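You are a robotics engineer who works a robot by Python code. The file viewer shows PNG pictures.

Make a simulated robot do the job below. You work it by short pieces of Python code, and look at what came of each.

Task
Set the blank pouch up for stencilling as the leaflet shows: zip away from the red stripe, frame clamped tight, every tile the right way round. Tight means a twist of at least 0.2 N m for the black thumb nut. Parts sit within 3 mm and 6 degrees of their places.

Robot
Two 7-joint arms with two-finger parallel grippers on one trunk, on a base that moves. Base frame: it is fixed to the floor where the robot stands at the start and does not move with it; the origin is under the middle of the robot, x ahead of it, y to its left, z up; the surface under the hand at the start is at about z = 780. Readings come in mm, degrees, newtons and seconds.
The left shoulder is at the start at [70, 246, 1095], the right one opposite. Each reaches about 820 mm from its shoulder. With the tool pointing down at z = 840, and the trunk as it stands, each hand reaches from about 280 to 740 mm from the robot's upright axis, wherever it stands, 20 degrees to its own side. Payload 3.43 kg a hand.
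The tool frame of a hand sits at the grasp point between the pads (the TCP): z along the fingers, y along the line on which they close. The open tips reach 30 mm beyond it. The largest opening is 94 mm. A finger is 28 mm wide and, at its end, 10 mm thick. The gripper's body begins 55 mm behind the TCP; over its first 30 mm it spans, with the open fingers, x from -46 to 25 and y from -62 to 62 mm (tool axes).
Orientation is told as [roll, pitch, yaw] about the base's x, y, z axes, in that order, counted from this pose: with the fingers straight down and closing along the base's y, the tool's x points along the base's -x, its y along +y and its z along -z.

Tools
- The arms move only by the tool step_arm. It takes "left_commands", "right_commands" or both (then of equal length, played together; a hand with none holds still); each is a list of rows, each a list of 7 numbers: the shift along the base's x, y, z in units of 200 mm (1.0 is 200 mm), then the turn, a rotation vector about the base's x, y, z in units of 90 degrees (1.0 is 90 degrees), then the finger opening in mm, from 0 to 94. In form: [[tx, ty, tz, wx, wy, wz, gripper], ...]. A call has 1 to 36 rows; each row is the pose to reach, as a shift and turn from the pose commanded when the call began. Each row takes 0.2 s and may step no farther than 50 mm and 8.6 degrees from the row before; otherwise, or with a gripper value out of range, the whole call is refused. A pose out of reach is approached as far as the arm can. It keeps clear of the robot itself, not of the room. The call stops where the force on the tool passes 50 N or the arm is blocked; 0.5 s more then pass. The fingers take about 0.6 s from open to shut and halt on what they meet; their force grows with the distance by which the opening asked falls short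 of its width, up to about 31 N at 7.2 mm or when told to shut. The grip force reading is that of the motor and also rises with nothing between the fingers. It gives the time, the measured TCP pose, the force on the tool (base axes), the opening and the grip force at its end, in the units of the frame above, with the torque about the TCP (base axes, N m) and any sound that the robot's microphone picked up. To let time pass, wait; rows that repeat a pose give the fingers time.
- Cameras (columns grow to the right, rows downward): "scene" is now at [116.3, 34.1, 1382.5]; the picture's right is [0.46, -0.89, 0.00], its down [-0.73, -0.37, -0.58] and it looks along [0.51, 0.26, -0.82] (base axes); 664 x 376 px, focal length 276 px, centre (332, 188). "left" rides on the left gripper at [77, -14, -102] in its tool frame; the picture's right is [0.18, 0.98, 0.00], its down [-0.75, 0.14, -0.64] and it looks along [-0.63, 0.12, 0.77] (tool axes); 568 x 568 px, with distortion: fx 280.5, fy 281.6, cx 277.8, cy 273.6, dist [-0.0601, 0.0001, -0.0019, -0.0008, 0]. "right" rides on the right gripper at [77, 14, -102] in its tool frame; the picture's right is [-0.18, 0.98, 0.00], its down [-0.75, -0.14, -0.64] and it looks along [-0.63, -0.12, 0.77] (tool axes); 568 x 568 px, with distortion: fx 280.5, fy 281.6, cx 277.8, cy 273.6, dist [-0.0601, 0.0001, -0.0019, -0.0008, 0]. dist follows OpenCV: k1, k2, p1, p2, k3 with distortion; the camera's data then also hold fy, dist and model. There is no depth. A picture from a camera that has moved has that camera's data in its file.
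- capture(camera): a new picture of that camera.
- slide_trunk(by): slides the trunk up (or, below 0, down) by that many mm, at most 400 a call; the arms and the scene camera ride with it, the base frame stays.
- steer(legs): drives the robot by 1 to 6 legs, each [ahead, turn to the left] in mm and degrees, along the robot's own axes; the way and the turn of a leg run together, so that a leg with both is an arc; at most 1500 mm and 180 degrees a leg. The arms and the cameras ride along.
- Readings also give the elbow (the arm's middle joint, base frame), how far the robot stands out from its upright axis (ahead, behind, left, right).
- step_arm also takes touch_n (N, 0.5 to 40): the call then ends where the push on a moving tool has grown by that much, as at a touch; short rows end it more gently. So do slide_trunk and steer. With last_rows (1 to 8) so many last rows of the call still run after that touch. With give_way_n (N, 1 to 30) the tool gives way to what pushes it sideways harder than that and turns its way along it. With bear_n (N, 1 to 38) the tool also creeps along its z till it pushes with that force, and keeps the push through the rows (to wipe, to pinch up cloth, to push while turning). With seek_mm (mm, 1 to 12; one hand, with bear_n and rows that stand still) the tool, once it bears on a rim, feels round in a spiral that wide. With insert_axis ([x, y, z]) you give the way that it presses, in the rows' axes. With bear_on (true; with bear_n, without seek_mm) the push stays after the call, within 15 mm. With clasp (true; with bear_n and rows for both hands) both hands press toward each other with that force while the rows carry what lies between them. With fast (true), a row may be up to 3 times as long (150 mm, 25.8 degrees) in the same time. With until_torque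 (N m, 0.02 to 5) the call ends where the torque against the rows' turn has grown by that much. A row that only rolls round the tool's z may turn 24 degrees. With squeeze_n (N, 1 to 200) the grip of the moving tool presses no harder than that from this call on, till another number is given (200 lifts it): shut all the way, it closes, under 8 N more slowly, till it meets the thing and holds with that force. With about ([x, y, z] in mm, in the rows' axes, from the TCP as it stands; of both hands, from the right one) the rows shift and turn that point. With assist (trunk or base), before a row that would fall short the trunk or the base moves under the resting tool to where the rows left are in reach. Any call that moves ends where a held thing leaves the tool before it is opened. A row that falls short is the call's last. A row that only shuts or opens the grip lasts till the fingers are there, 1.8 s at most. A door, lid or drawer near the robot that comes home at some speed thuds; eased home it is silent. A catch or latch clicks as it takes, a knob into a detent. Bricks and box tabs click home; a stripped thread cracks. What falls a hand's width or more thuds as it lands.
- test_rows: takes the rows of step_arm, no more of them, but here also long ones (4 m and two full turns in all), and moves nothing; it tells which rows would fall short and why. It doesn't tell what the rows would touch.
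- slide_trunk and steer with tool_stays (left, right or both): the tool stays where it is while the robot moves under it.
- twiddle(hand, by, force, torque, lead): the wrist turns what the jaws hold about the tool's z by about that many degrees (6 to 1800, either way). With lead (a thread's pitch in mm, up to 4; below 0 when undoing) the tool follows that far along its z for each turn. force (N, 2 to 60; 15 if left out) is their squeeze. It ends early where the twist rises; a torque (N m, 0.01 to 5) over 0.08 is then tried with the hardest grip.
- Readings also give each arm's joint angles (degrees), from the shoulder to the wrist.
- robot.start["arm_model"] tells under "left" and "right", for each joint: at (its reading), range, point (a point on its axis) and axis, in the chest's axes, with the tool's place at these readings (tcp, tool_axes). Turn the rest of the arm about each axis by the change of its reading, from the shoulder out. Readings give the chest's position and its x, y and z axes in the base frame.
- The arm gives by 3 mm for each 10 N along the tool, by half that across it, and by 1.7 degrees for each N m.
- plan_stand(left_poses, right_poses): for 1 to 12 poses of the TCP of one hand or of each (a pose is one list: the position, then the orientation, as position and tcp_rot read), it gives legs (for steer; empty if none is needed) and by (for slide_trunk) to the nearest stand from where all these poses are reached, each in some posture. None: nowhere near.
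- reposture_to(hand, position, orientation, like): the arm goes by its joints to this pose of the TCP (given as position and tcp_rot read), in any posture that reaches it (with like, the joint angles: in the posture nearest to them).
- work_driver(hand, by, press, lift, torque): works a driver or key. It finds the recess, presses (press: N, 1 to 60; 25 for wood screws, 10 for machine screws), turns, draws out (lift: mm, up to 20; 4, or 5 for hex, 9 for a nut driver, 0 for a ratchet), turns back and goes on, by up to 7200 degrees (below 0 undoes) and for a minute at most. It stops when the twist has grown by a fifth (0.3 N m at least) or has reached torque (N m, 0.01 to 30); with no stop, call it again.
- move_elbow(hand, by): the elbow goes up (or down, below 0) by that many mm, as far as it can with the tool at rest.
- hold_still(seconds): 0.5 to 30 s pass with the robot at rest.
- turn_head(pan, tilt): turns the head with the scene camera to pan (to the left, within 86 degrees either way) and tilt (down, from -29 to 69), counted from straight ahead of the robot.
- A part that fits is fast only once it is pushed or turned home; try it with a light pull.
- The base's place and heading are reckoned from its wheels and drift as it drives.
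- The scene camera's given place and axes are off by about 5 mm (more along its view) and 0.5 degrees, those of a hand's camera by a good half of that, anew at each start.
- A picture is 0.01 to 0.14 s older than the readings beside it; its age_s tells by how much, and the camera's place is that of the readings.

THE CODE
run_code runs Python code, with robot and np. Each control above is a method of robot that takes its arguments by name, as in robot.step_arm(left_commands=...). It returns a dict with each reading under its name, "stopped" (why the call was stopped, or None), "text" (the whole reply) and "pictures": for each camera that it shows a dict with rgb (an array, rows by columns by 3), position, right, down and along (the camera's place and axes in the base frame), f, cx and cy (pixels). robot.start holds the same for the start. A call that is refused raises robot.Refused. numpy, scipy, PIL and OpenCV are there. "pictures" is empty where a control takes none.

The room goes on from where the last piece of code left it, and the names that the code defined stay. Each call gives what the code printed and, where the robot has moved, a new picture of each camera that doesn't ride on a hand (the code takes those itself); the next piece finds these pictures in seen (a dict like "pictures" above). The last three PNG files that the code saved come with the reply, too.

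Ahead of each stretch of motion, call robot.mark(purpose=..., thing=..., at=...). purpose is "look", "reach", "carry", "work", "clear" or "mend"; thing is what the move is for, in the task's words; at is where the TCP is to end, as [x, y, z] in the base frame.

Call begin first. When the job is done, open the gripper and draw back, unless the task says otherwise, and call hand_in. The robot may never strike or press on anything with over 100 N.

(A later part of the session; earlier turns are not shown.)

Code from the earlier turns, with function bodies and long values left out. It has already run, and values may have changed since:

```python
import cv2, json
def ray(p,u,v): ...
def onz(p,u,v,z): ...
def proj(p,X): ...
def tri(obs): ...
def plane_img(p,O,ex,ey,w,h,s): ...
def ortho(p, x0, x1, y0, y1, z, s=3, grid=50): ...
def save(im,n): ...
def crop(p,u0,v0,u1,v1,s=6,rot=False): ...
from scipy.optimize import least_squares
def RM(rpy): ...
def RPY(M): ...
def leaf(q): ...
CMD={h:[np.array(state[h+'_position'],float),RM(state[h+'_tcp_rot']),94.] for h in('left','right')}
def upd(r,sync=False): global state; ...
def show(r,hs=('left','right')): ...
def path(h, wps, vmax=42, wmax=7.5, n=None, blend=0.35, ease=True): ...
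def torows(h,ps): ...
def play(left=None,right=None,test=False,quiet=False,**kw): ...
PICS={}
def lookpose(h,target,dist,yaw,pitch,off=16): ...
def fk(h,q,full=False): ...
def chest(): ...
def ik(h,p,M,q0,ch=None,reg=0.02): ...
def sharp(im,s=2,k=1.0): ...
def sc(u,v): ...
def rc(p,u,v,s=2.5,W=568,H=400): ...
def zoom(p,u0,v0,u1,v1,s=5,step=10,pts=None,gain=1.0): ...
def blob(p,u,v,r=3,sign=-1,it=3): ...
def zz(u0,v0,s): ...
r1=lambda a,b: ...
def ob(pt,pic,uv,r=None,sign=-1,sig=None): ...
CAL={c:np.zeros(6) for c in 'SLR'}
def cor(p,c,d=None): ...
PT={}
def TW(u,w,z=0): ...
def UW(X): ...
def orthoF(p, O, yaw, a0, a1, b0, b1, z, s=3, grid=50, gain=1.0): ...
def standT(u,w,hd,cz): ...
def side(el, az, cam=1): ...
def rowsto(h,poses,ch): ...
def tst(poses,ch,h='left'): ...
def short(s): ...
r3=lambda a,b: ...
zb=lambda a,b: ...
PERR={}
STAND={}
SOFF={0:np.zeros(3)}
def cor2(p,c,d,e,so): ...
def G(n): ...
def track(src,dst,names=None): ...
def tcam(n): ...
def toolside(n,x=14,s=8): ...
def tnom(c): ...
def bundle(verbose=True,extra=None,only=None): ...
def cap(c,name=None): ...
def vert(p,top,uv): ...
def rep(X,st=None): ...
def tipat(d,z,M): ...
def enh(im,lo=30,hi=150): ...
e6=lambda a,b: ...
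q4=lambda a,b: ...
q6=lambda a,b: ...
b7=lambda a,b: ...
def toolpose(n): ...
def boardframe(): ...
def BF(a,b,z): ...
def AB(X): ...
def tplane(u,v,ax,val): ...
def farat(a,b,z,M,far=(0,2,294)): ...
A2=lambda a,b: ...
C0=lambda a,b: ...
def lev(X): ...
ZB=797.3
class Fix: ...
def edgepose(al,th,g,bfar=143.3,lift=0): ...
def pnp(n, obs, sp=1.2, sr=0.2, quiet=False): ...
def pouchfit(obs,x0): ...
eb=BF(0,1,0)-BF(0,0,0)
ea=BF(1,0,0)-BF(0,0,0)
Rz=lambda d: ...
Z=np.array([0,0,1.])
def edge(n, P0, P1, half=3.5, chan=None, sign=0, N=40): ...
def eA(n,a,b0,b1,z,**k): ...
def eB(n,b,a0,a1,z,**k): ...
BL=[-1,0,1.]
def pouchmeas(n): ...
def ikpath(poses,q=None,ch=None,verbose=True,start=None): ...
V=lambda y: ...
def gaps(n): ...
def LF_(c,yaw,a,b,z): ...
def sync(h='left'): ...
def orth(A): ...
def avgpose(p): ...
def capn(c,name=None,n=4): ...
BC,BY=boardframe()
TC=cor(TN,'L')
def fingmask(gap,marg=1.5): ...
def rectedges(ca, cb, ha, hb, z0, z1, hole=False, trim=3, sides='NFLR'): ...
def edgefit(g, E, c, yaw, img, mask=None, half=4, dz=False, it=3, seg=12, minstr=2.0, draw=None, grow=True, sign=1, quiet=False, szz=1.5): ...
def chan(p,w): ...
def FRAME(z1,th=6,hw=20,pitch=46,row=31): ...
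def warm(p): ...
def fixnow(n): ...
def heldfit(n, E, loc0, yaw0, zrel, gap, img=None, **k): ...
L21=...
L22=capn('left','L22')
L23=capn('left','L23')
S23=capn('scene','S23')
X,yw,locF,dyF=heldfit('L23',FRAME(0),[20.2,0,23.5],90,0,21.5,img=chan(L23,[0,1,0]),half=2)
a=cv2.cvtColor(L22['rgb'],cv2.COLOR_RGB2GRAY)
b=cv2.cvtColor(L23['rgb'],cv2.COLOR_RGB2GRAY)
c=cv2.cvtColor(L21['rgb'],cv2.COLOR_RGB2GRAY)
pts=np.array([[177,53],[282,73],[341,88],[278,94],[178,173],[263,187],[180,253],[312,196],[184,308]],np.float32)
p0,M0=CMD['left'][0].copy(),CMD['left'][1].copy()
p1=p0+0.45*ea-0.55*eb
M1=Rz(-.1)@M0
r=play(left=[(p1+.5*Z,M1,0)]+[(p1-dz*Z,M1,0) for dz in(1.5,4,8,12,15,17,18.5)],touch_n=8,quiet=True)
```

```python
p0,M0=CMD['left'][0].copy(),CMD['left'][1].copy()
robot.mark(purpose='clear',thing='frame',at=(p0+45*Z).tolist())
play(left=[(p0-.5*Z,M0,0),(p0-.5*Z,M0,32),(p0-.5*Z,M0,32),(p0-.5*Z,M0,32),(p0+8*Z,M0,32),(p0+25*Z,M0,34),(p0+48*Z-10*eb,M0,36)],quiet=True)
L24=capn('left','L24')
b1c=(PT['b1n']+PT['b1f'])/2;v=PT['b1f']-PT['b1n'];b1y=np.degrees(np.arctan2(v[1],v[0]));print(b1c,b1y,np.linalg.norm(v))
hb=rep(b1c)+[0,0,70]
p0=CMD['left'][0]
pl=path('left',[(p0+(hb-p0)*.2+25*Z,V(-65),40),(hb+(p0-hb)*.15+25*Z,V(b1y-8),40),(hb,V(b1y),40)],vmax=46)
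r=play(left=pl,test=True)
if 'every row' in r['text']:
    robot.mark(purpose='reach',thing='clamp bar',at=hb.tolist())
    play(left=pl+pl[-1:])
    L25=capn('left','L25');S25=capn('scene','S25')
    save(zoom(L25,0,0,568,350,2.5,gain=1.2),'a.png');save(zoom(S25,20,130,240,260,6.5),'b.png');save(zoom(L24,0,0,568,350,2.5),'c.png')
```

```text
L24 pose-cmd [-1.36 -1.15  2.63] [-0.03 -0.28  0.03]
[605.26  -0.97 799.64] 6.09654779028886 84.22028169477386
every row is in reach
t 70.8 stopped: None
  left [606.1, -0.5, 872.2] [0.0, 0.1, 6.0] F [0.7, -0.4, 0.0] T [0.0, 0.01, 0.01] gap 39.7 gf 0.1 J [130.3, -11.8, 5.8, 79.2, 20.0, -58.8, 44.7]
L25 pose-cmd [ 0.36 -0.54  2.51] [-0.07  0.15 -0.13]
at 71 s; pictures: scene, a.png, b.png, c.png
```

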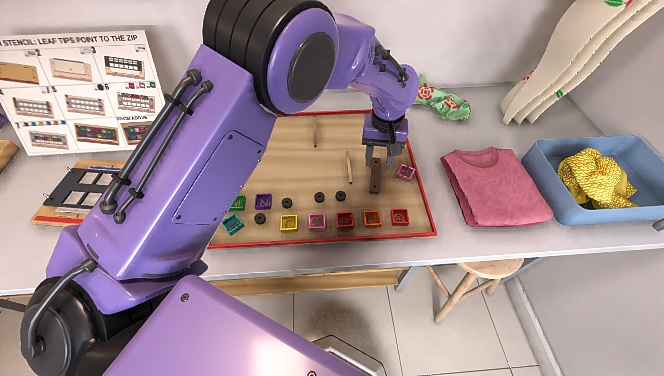

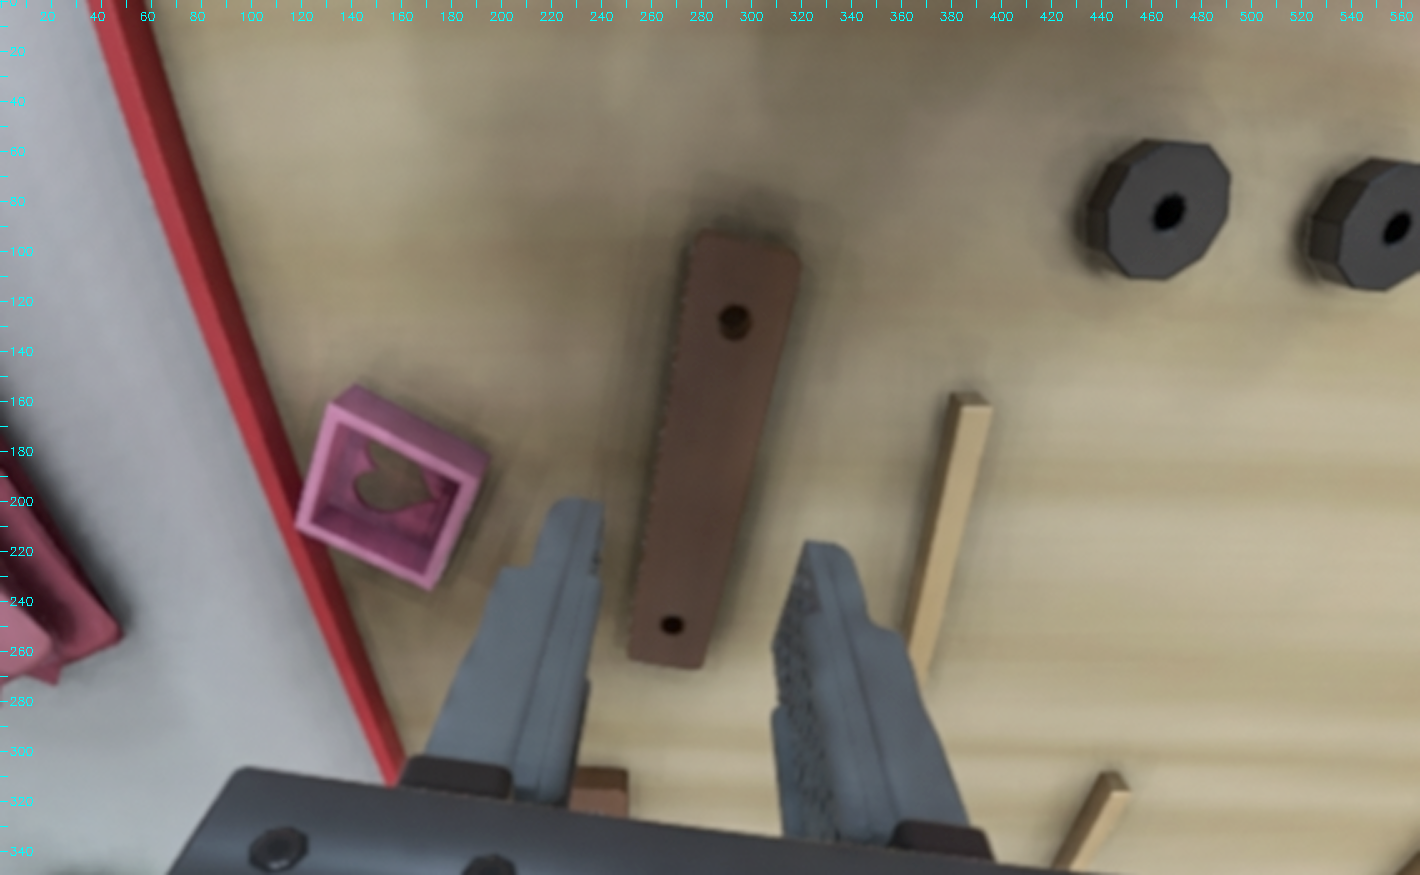

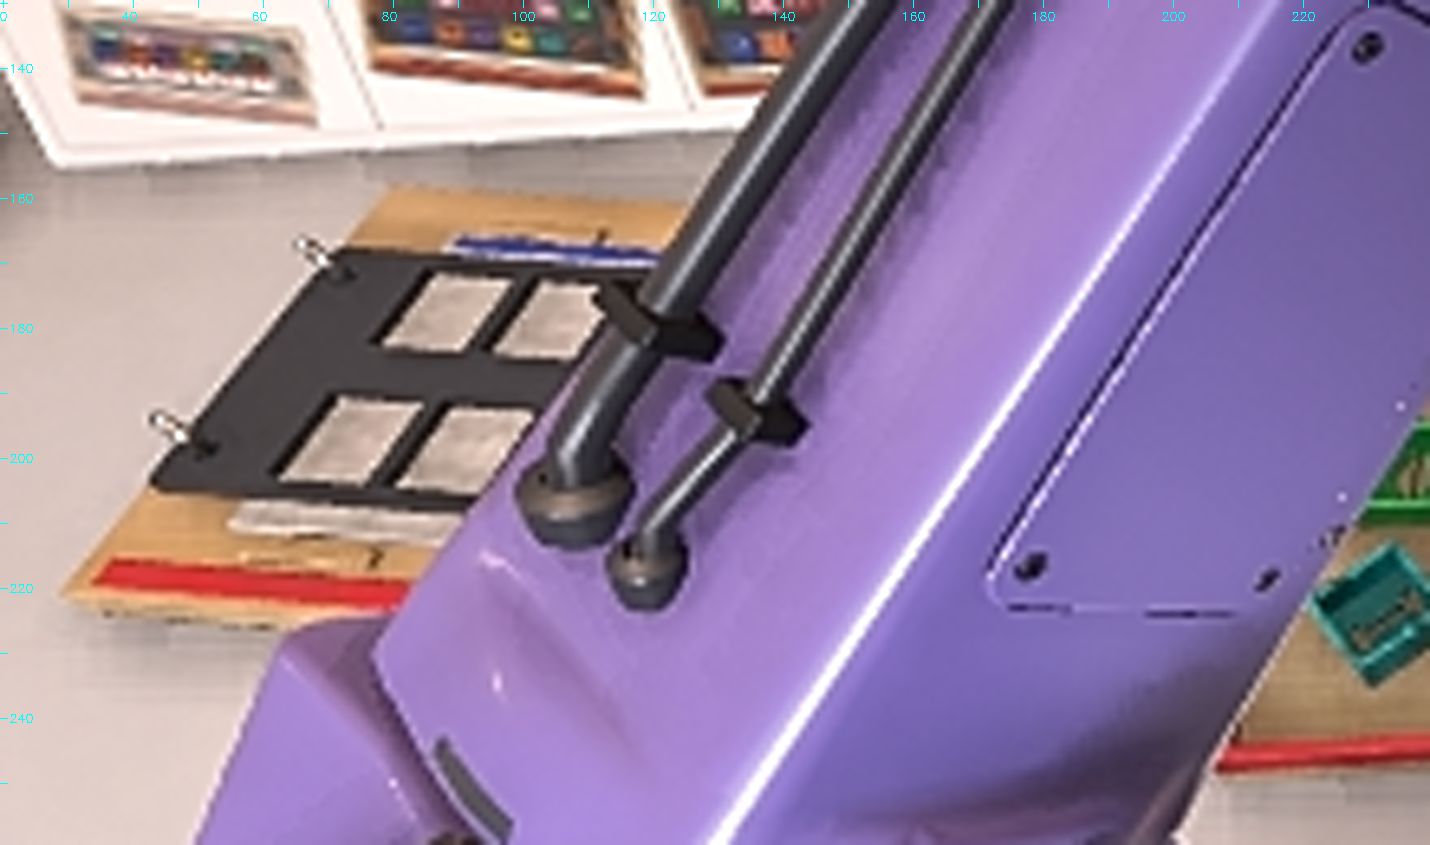

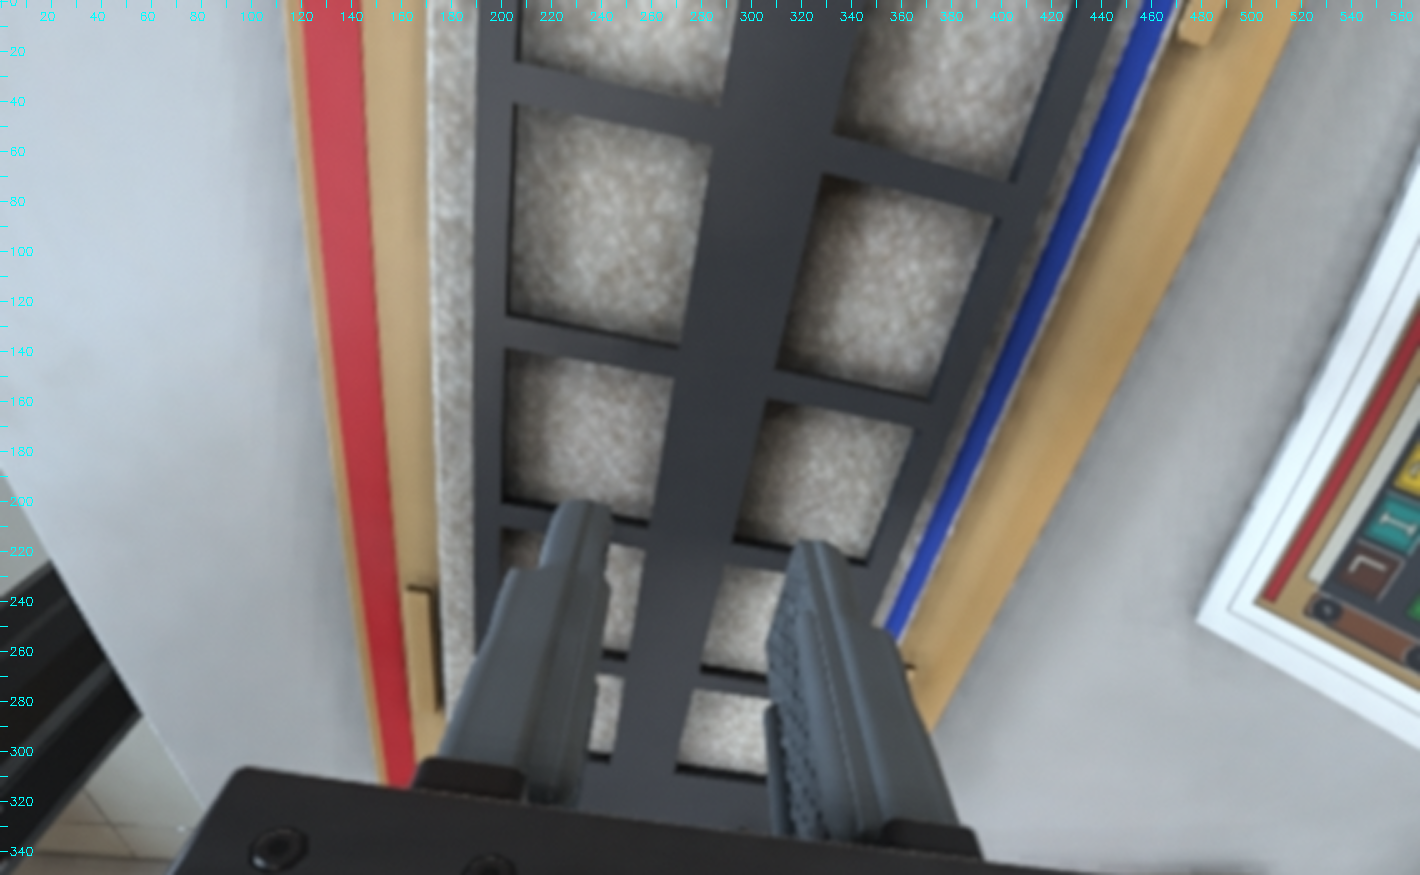

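```python
def circfit(g,c,z,r0,img,sign=1,half=2.0,n=36,it=3,mask=None,quiet=False,sector=None):
    # circle on the plane z; img rises outward for sign=1
    c=np.array(c[:2],float);r=r0
    for k in range(it):
        hf=half if k==0 else min(half,1.2);s=np.arange(-hf,hf+.01,.05);P_=[]
        for t in np.linspace(0,2*np.pi,n,endpoint=False):
            if sector is not None and not sector(t): continue
            tt=t+np.linspace(-.08,.08,3);d=np.stack([np.cos(tt),np.sin(tt)],-1)
            X=c+d[:,None,:]*(r+s)[None,:,None];q=proj(g,np.concatenate([X,np.full(X.shape[:2]+(1,),z)],-1)).astype(np.float32)
            if q.min()<2 or q.max()>565 or (mask is not None and mask[q[...,1].astype(int),q[...,0].astype(int)].any()): continue
            gr=sign*np.gradient(cv2.GaussianBlur(cv2.remap(img,q[...,0],q[...,1],cv2.INTER_CUBIC).mean(0)[None],(0,0),3,borderType=cv2.BORDER_REPLICATE)[0]) if sign else None
            i=int(np.argmax(gr))
            if 1<i<len(s)-2 and gr[i]>0:
                ww=np.clip(gr-.5*gr[i],0,None)*(np.abs(s-s[i])<1);P_.append(c+d[1]*(r+(ww*s).sum()/ww.sum()))
        P_=np.array(P_)
        if len(P_)<6: print('circle: too few');return None
        so=least_squares(lambda y:np.r_[np.linalg.norm(P_-y[:2],axis=1)-y[2],(y[2]-r0)*.5],[*c,r],loss='cauchy',f_scale=.2);c=so.x[:2];r=so.x[2]
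    if not quiet: print('  circle',c,'r',round(r,2),'n',len(P_),'res',np.median(np.abs(so.fun)).round(2))
    return np.r_[c,z],r
def BAR(z1): return rectedges(0,0,57,12,z1-12,z1,trim=4)
g=G('L25')
x=edgefit(g,BAR(799.7),b1c,b1y,chan(g,[0,1,0]),fingmask(40),dz=True,draw='a.png')
hs=[circfit(g,LF_(x,x[2],a,0,0),799.7+x[3],3.8,chan(g,[1,0,0]))[0] for a in(-42,42)]
v=hs[1]-hs[0];print((hs[0]+hs[1])/2,np.degrees(np.arctan2(v[1],v[0])),np.linalg.norm(v))
g=G('L24');xf=edgefit(g,FRAME(808.5),BC,BY,chan(g,[0,1,0]),fingmask(36),dz=True);print(AB(np.r_[xf[:2],0]),xf[2]-BY)
print(eA('L24',-84.5,-40,40,797.4,chan=[0,1,0],half=2.5,sign=1),eA('L24',99,-40,40,797.3,chan=[1,0,-1],half=3,sign=-1),eA('L24',-100,-40,40,797.3,chan=[1,0,-1],half=3,sign=1),eB('L24',-80,-80,-75.5,801.2,chan=[1,0,0],half=3,sign=-1),'pouch near',eA('L24',-71,-40,40,802,chan=[0,0,1],half=3,sign=1),'zip',eA('L24',68.5,-40,40,802.5,chan=BL,half=3,sign=-1))
```

```text
fit [603.22  -1.9    5.54   1.5    1.64] n 20 med|res| 0.17 out 1
  circle [563.21  -4.77] r 3.7 n 36 res 0.04
  circle [645.97   3.68] r 3.3 n 36 res 0.05
[604.59  -0.54 801.2 ] 5.830099443398042 83.18859483639885
fit [395.67 606.75   8.69   2.06   0.42] n 86 med|res| 0.25 out 14
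[-1.06  0.12  0.  ] -0.0842540086835939
(-85.15, 57.3) (99.43, -30.9) (-100.82, 33.7) (-80.99, -40.5) pouch near (-70.87, 53.7) zip (70.29, -46.8)
at 71 s; pictures: a.png
```

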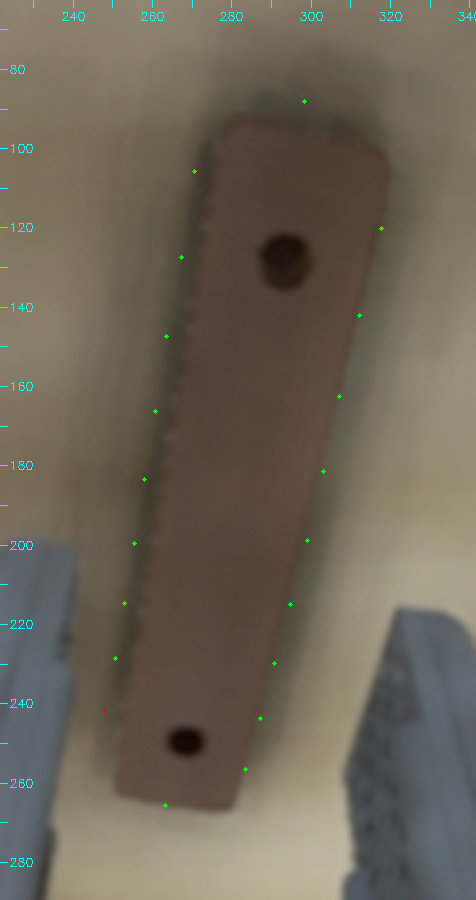

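```python
g=G('L25');hs=[circfit(g,LF_(b1c,b1y,a,0,0),799.7,3.5,chan(g,[1,0,0]))[0] for a in(-42,42)]
c=(hs[0]+hs[1])/2;v=hs[1]-hs[0];yw=np.degrees(np.arctan2(v[1],v[0]));print(c,yw,np.linalg.norm(v))
pg,Mg=fixnow('L25')([c[0],c[1],820.3],V(yw))
robot.mark(purpose='reach',thing='clamp bar',at=pg.tolist())
pl=path('left',[(pg+15*Z,Mg,36),(pg,Mg,36)],vmax=22)
r=play(left=pl+[(pg,Mg,0),(pg,Mg,0),(pg,Mg,0)])
assert 21<r['left_finger_gap']<26
robot.mark(purpose='carry',thing='clamp bar',at=(pg+40*Z).tolist())
play(left=path('left',[(pg+45*Z,Mg,0)],vmax=24))
L26=capn('left','L26');save(zoom(L26,180,20,400,350,3,gain=1.3),'a.png')
def heldbar(n,x0=0,z0=20.5):
    T,M=toolpose(n);g=G(n);out=[]
    for zt in(z0,):
        hs=[]
        for sx in(42,-42):
            X=T+M@np.array([x0+sx,0,zt]);h=circfit(g,X,X[2],3.5,chan(g,[1,0,0]),quiet=True)
            if h is None: return None
            hs.append(h[0]);print('  hole r',round(h[1],2))
    o=g['position'];sc_=84/np.linalg.norm(hs[1]-hs[0]);h2=[o+(h-o)*sc_ for h in hs]
    print('  in tool (z assumed)',[M.T@(h-T) for h in hs],'(by spacing)',[M.T@(h-T) for h in h2])
    return [M.T@(h-T) for h in hs],[M.T@(h-T) for h in h2]
hb_=heldbar('L26')
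```

```text
circle [563.51  -4.61] r 3.73 n 36 res 0.04
  circle [647.     3.92] r 3.34 n 36 res 0.05
[605.25  -0.35 799.7 ] 5.836413483831115 83.93151987324369
t 72.8 stopped: None
  left [606.8, -0.4, 819.4] [0.2, -0.3, 5.9] F [0.8, 0.4, 0.1] T [-0.03, 0.01, -0.03] gap 22.8 gf 31.1 J [123.7, -12.8, 4.5, 77.8, 18.3, -52.4, 42.8]
t 74.1 stopped: None
  left [605.7, 0.1, 863.1] [0.2, -0.3, 5.9] F [-0.4, 0.0, -0.6] T [0.04, 0.01, -0.01] gap 22.8 gf 30.9 J [129.7, -12.1, 5.5, 79.5, 19.5, -57.3, 44.3]
L26 pose-cmd [ 0.18 -0.72  1.88] [ 0.06 -0.12 -0.09]
  hole r 4.22
  hole r 3.36
  in tool (z assumed) [array([42.51,  0.17, 20.5 ]), array([-41.93,   0.4 ,  20.5 ])] (by spacing) [array([42.7 ,  0.1 , 19.87]), array([-41.3 ,   0.33,  19.87])]
at 74 s; pictures: scene, a.png
```

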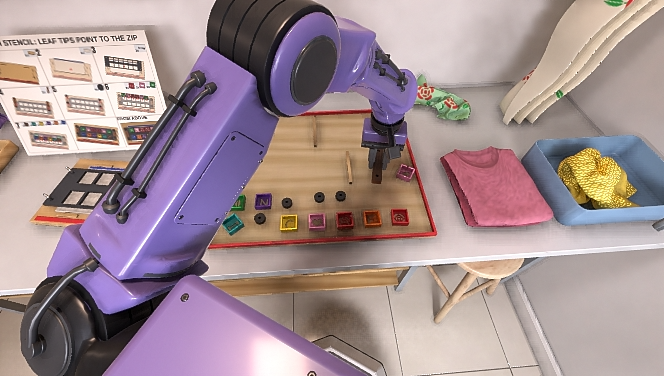

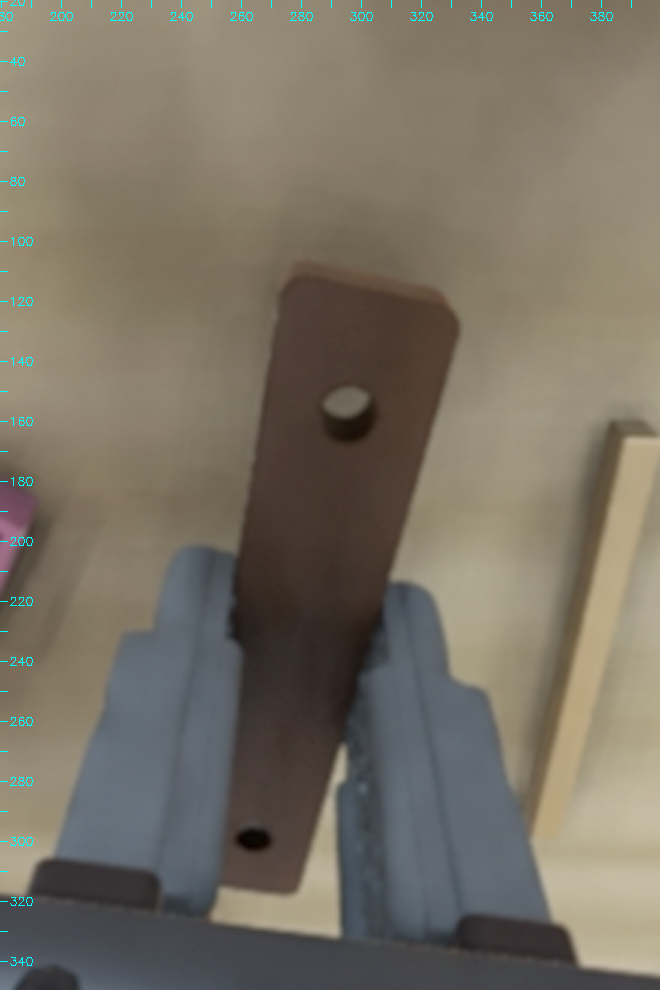

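```python
def redness(p):
    a=p['rgb'].astype(np.float32);return 100*(a[...,0]-a[...,1])/(a.sum(2)/3+60)
def heldbar(n,x0=0,z0=20.2):
    T,M=toolpose(n);g=G(n);hs=[]
    for sx,im in((42,redness(g)),(-42,chan(g,[1,0,0]))):
        X=T+M@np.array([x0+sx,0,z0]);h=circfit(g,X,X[2],3.5,im,quiet=True,half=1.5);hs.append(h[0]);print('  hole r',round(h[1],2))
    o=g['position'];sc_=84/np.linalg.norm(hs[1]-hs[0]);h2=[o+(h-o)*sc_ for h in hs]
    print('  in tool (z assumed)',[M.T@(h-T) for h in hs],'(by spacing)',[M.T@(h-T) for h in h2])
    return [M.T@(h-T) for h in hs],[M.T@(h-T) for h in h2]
hb_=heldbar('L26')
fx=fixnow('L26');ph,Mh=fx(BF(0,86,878),V(BY));p0=CMD['left'][0]
pl=path('left',[(p0+(ph-p0)*.12+25*Z,None),(ph+(p0-ph)*.12+12*Z,Mh),(ph,Mh)],vmax=46)
r=play(left=pl+path('left',[(ph+77*eb-38*Z,Mh)])[-1:],test=True)
if 'every row' in r['text']:
    robot.mark(purpose='carry',thing='clamp bar',at=ph.tolist())
    play(left=pl+pl[-1:])
    L27=capn('left','L27');g=G('L27')
    save(zoom(L27,100,20,520,350,3.3,gain=1.3,pts=proj(g,[PT['ttNL'],PT['ttFL']])),'a.png')
```

```text
hole r 3.48
  hole r 3.35
  in tool (z assumed) [array([42.36,  0.18, 20.2 ]), array([-41.63,   0.37,  20.2 ])] (by spacing) [array([42.36,  0.18, 20.21]), array([-41.64,   0.37,  20.21])]
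every row is in reach
t 78.3 stopped: None
  left [382.8, 691.7, 879.5] [0.1, -0.1, 8.8] F [0.2, 0.2, 0.8] T [0.02, 0.0, 0.03] gap 22.8 gf 30.6 J [152.7, 46.8, -68.2, 76.0, 30.3, -61.9, -44.7]
L27 pose-cmd [-1.46 -1.51  2.37] [ 0.16 -0.23 -0.06]
at 78 s; pictures: scene, a.png
```

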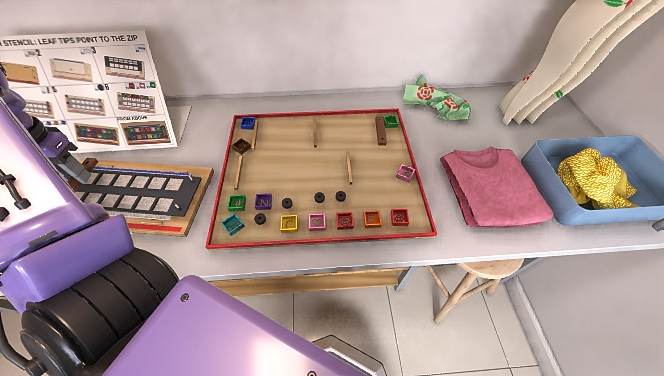

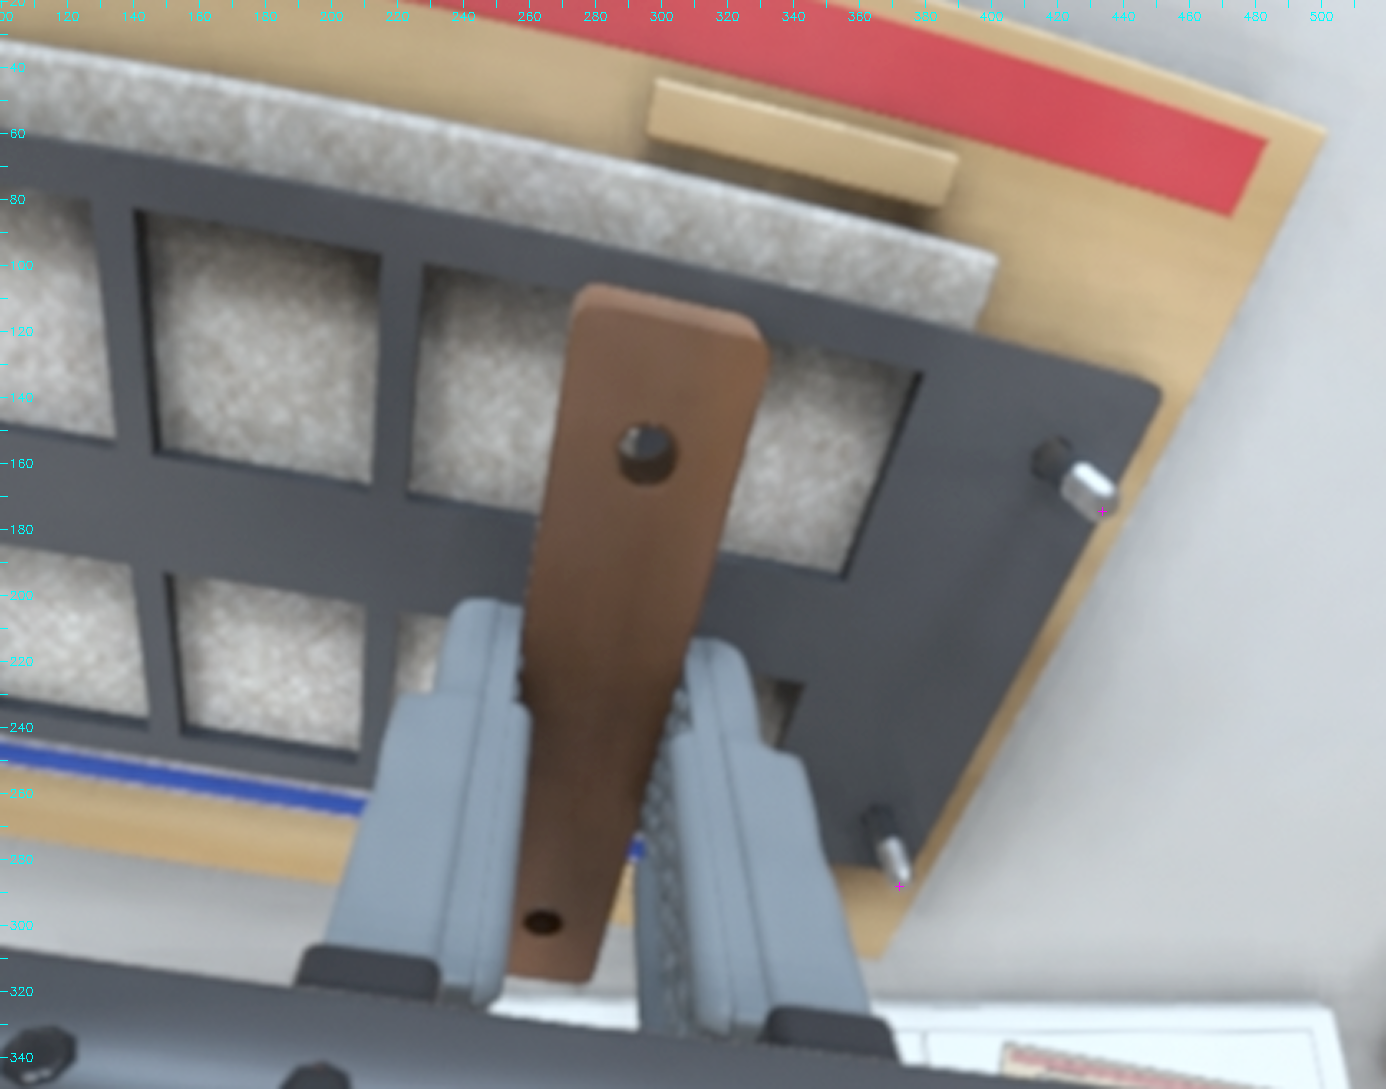

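```python
FPOSE=[0,0,0,809.0]   # frame in the board: a,b,yaw,top
def boardedges(frame=True):
    E=[]
    for e in rectedges(-89.62,0,5.88,179.6,ZB+.1,ZB+.1,trim=2): E.append((*e,'stripe'))
    for e in rectedges(0,0,99.3,189.7,ZB,ZB,trim=4): E.append((*e,'board'))
    if frame:
        t=np.radians(FPOSE[2]);Q=np.array([[np.cos(t),-np.sin(t)],[np.sin(t),np.cos(t)]])
        for p0,p1,nn,z0,z1 in FRAME(FPOSE[3]): E.append((Q@p0+FPOSE[:2],Q@p1+FPOSE[:2],Q@nn,z0,z1,'frame'))
    return E
PLACED=[]  # boxes (a0,a1,b0,b1,z0,z1) that hide edges
def hullmask(m,g,pts):
    q=proj(g,np.array(pts,float))
    if q.min()>-3000: cv2.fillConvexPoly(m,cv2.convexHull(q.round().astype(np.int32)),1)
def boxpts(x0,x1,y0,y1,z0,z1): return np.array([[x,y,z] for x in(x0,x1) for y in(y0,y1) for z in(z0,z1)],float)
def BFv(P):
    P=np.asarray(P,float);t=np.radians(BY);return np.stack([BC[0]+P[...,0]*np.cos(t)-P[...,1]*np.sin(t),BC[1]+P[...,0]*np.sin(t)+P[...,1]*np.cos(t),P[...,2]],-1)
def locate(n,gap,held=None,pts=(),draw=None,half=3.0,kinds=('stripe','board','frame'),sp=1.5,sr=.2,extraE=()):
    p=PICS[n];a=p['rgb'].astype(np.float32);I=a.sum(2)/3
    IM={'stripe':-(a[...,0]-a[...,1]),'board':-(a[...,0]-a[...,2]),'frame':a[...,1]}
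    PERR[n]=np.zeros(6);so=SOFF[STAND.get(n,0)];grow=np.zeros(3);KI={'stripe':0,'board':1,'frame':2}
    for it,hf in enumerate((half,1.8,1.4)):
        g=G(n);m=fingmask(gap).astype(np.uint8)
        if held is not None: hullmask(m,TC,boxpts(*held))
        for bx in PLACED: hullmask(m,g,BFv(boxpts(*bx)))
        mf=m.copy();hullmask(mf,g,BFv(boxpts(-58,58,-178,0,803,809.5)));hullmask(mf,g,BFv(boxpts(-58,58,0,178,803,809.5)))
        cam=AB(g['position']);s=np.arange(-hf,hf+.01,.1);D=[]
        for p0,p1,nn,z0,z1,kind in list(boardedges())+list(extraE):
            if kind not in kinds: continue
            p0=np.array(p0,float);p1=np.array(p1,float);nn=np.array(nn,float);ns=max(1,int(np.linalg.norm(p1-p0)/11+.5))
            for j in range(ns):
                u=p0+(p1-p0)*j/ns;v=p0+(p1-p0)*(j+1)/ns;mid=(u+v)/2;z=z0 if (cam[:2]-mid)@nn>0 else z1
                if kind=='board' and (cam[:2]-mid)@nn>0: continue
                P2=u+np.linspace(0,1,8)[:,None,None]*(v-u)+s[None,:,None]*nn
                q=proj(g,BFv(np.concatenate([P2,np.full(P2.shape[:2]+(1,),z)],-1))).astype(np.float32)
                if q.min()<2 or q.max()>565: continue
                if (m if kind=='frame' else mf)[q[...,1].round().astype(int),q[...,0].round().astype(int)].any(): continue
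                gr=np.gradient(cv2.GaussianBlur(cv2.remap(IM[kind],q[...,0],q[...,1],cv2.INTER_CUBIC).mean(0)[None],(0,0),2,borderType=cv2.BORDER_REPLICATE)[0])*10
                i=int(np.argmax(gr))
                if gr[i]<6 or i<2 or i>len(s)-3: continue
                ww=np.clip(gr-.5*gr[i],0,None)*(np.abs(s-s[i])<1.3);o=(ww*s).sum()/ww.sum()
                X0=BFv(np.r_[mid,z]);qo=proj(g,BFv(np.r_[mid+o*nn,z]));t=proj(g,BFv(np.r_[v,z]))-proj(g,BFv(np.r_[u,z]));nq=np.array([-t[1],t[0]])/np.linalg.norm(t)
                if nq@(proj(g,BFv(np.r_[mid+nn,z]))-proj(g,X0))<0: nq=-nq
                D.append((X0,qo,nq,KI[kind]))
        X=np.array([d[0] for d in D]);Q=np.array([d[1] for d in D]);N=np.array([d[2] for d in D]);K=np.array([d[3] for d in D])
        def f(e):
            c=cor2(p,n[0],CAL[n[0]],e[:6],so);r=(((Q-proj(c,X))*N).sum(1)-e[6:][K])/.5
            ex_=[((proj(c,P_)-np.array(uv))/sg) for P_,uv,sg in pts]
            return np.r_[r,np.ravel(ex_),e[:6]/[sp,sp,sp,sr,sr,sr],(e[6:]-[0,0,.5])/.3]
        sol=least_squares(f,np.r_[PERR[n],grow],loss='cauchy',f_scale=2);PERR[n]=sol.x[:6];grow=sol.x[6:]
    res=sol.fun[:len(D)]*.5
    T,M=toolpose(n)
    print(n,'perr',PERR[n],'grow',grow,'n',np.bincount(K,minlength=3),'med',[round(float(np.median(np.abs(res[K==k]))),2) for k in range(3) if (K==k).any()],'tcp in board',AB(T),'yaw',round(RPY(M)[2]-BY,2))
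    if len(pts): print('   pts',np.round(sol.fun[len(D):len(D)+2*len(pts)].reshape(-1,2)*np.array([q[2] for q in pts])[:,None],1).tolist())
    if draw:
        im=zoom(p,0,0,568,350,2.5,gain=1.25)
        for q,r_ in zip(Q,res): cv2.circle(im,(int((q[0]+.5)*2.5),int((q[1]+.5)*2.5)),2,(0,255,0) if abs(r_)<.9 else(255,0,0),-1)
        save(im,draw)
    return T,M
save(np.hstack([zoom(L27,400,140,455,190,13),zoom(L27,345,250,400,300,13)]),'b.png')
Z27=zz(100,20,3.3)
HB=(-59,59,-13.5,13.5,19,33)
T,M=locate('L27',22.8,HB,kinds=('stripe','board'),pts=[(PT['rNL'],Z27(1269,141),.5),(PT['rFL'],Z27(1231,218),.5),(PT['BFL'],Z27(880,960),.7),(BF(-73.4,80,801.2),Z27(645,136),.7),(BF(-73.4,129.5,801.2),Z27(936,208),.7)],draw='a.png')
g=G('L27');m=fingmask(22.8).astype(np.uint8);hullmask(m,TC,boxpts(*HB))
xf=edgefit(g,FRAME(809),BC,BY,chan(g,[0,1,0]),m>0,dz=True,half=2.5);print(AB(np.r_[xf[:2],0]),xf[2]-BY)
print('pouch corner',AB(onz(g,*Z27(999,257),802.5)))
```

```text
L27 perr [-0.71  0.2   0.47 -0.16  0.05  0.07] grow [ 0.01 -0.2   0.5 ] n [25 38  0] med [0.04, 0.09] tcp in board [ -0.72  85.05 878.48] yaw 0.01
   pts [[-1.1, -0.6], [-0.6, -0.2], [0.1, 0.1], [-1.6, -0.3], [0.9, 0.5]]
fit [396.18 606.9    8.74  -0.77   0.21] n 114 med|res| 0.2 out 3
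[-0.53  0.19  0.  ] -0.03820347835858051
pouch corner [-69.24 141.56 802.5 ]
at 78 s; pictures: b.png, a.png
```

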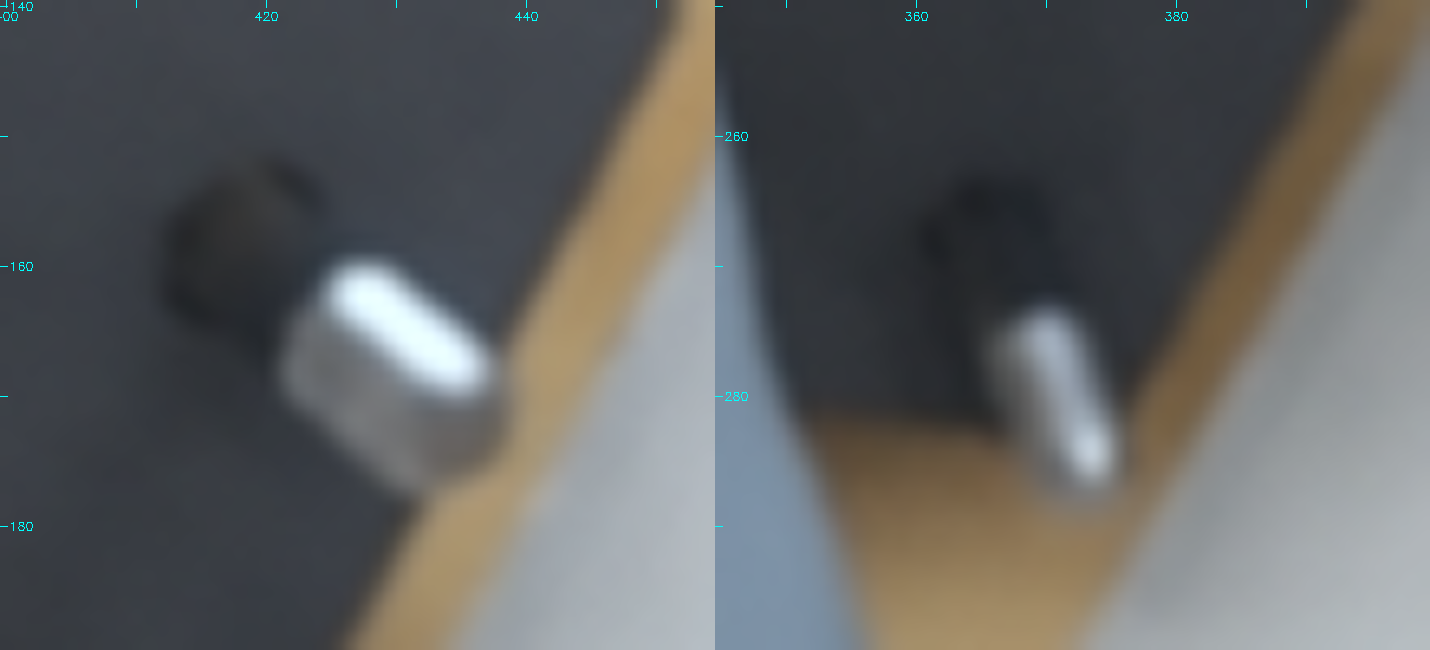

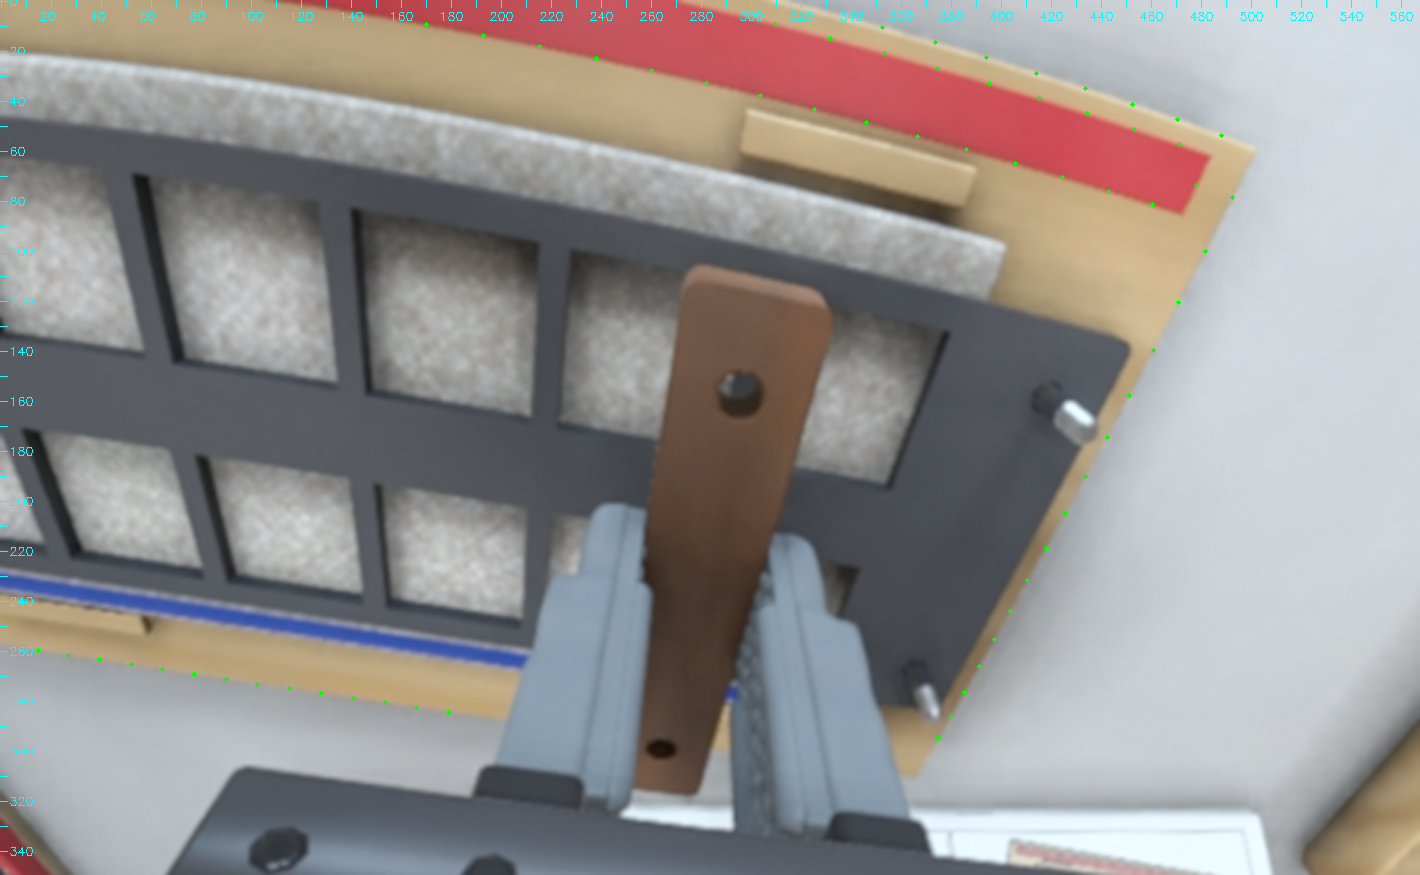

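```python
FPOSE[:]=[-.5,.2,-.04,808.4]
g=G('L27')
def circ3(c,r,z,n=24): t=np.linspace(0,2*np.pi,n);return np.stack([c[0]+r*np.cos(t),c[1]+r*np.sin(t),np.full(n,z)],-1)
def drawcurves(im,g,curves,u0,v0,s,col=(255,0,255)):
    for C in curves:
        q=((proj(g,C)-[u0,v0]+.5)*s).round().astype(np.int32);cv2.polylines(im,[q],False,col,1)
    return im
ims=[]
for k,(u0,v0) in(('NL',(400,140)),('FL',(345,250))):
    c=BF(-42 if k=='NL' else 42,163,0);ims.append(drawcurves(zoom(L27,u0,v0,u0+55,v0+50,13,gain=1.4),g,[circ3(c,3,821),circ3(c,3,830),circ3(c,3.5,808.4)],u0,v0,13))
save(np.hstack(ims),'b.png')
hl=hb_[0];cB=(hl[0]+hl[1])/2;dy=np.degrees(np.arctan2(hl[0][1]-hl[1][1],hl[0][0]-hl[1][0]));print(cB,dy)
def barpose(b,zund,cB,dy):
    Mx=V(BY+dy);return BF(0,b,zund+12)-Mx@cB,Mx
Mx=V(BY+dy);print('check axis',[AB(BF(0,163,0)+Mx@(h-cB)) for h in hl])
ph,Mh=Fix(T,M)(*barpose(163,835,cB,dy))
robot.mark(purpose='carry',thing='clamp bar',at=ph.tolist())
pl=path('left',[(ph-15*eb+7*Z,Mh),(ph,Mh)],vmax=26);play(left=pl+pl[-1:])
L28=capn('left','L28');T,M=locate('L28',22.8,HB,draw='a.png');hl=heldbar('L28')[0];print([AB(T+M@h) for h in hl])
```

```text
[ 0.37  0.28 20.2 ] -0.12559844755906016
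check axis [array([-42., 163.,   0.]), array([ 42., 163.,  -0.])]
t 79.7 stopped: None
  left [374.1, 769.0, 867.1] [-0.1, 0.6, 8.8] F [0.5, -0.3, -0.7] T [0.01, 0.0, -0.01] gap 22.8 gf 30.8 J [148.2, 64.4, -64.3, 47.1, 30.4, -77.0, -39.3]
L28 pose-cmd [ 0.39 -1.91  1.9 ] [0.1  0.11 0.08]
L28 perr [-0.89  0.59  0.82  0.04 -0.13 -0.1 ] grow [ 0.4  -0.22  0.2 ] n [ 7 21 83] med [0.08, 0.03, 0.2] tcp in board [  2.43 161.5  866.44] yaw 0.02
  hole r 3.22
  hole r 3.42
  in tool (z assumed) [array([42.23,  0.39, 20.2 ]), array([-41.48,   0.26,  20.2 ])] (by spacing) [array([42.11,  0.43, 20.6 ]), array([-41.89,   0.31,  20.61])]
[array([-39.97, 161.77, 846.61]), array([ 43.74, 161.68, 845.88])]
at 80 s; pictures: scene, b.png, a.png
```

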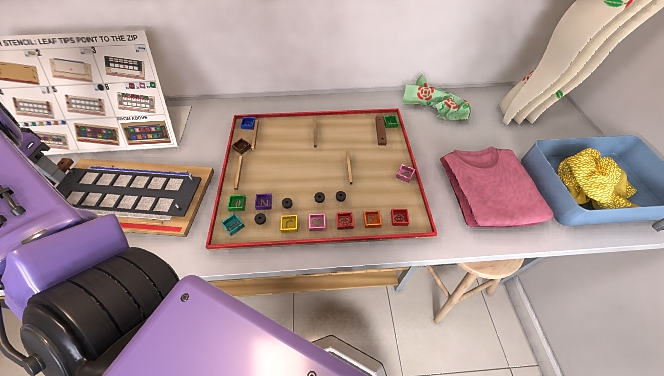

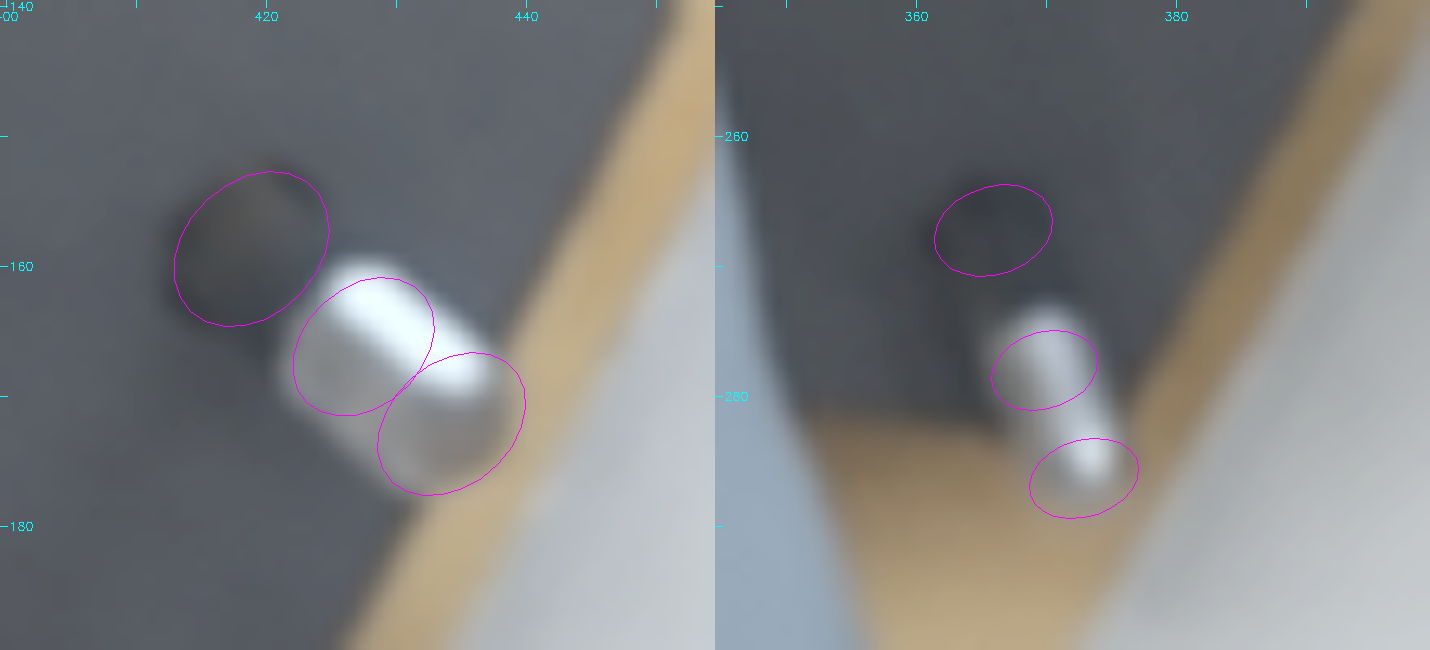

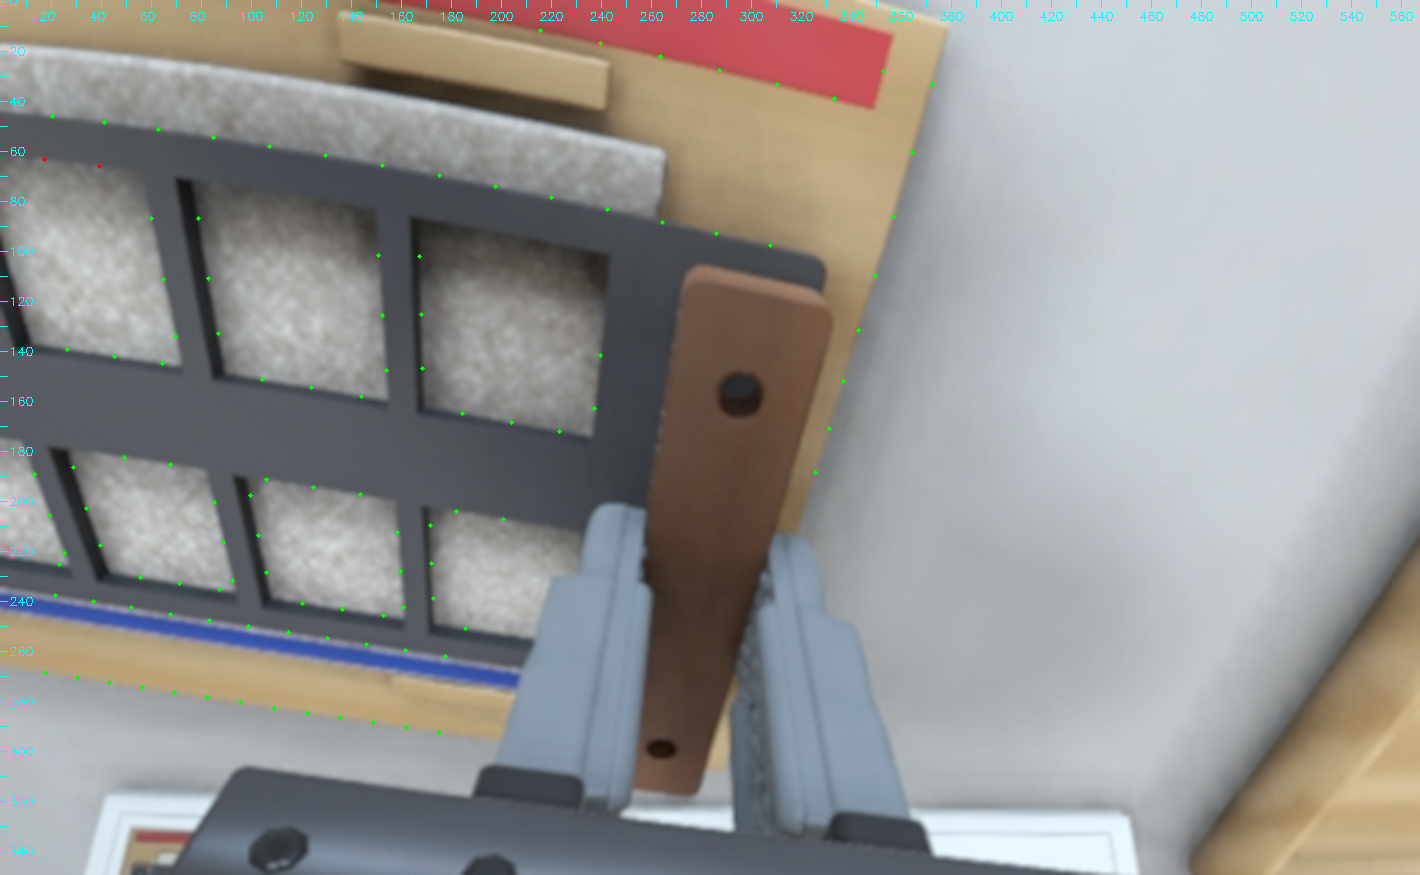

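```python
cB=np.array([.37,.3,20.2]);dy=-.05
def bartarget(b,zund): return barpose(b,zund,cB,dy)
ph,Mh=Fix(T,M)(*bartarget(162.85,832))
robot.mark(purpose='carry',thing='clamp bar',at=(ph-23*Z).tolist())
play(left=[(ph+1*Z,Mh,0),(ph,Mh,0),(ph,Mh,0)],quiet=True)
L29=capn('left','L29');T,M=locate('L29',22.8,HB,half=2.5);HL=[cB+Rz(dy)@[42,0,0],cB-Rz(dy)@[42,0,0]];print([AB(T+M@h) for h in HL]);save(zoom(L29,240,100,350,200,8,gain=1.6),'a.png')
```

```text
L29 pose-cmd [ 0.57 -1.64  1.92] [-0.06  0.03  0.1 ]
L29 perr [-0.23  0.3   1.03  0.02 -0.06 -0.13] grow [ 0.17 -0.14  0.2 ] n [ 9 21 82] med [0.07, 0.05, 0.17] tcp in board [  0.39 163.57 863.9 ] yaw 0.04
[array([-41.95, 163.76, 843.65]), array([ 42.05, 163.89, 843.74])]
at 80 s; pictures: scene, a.png
```

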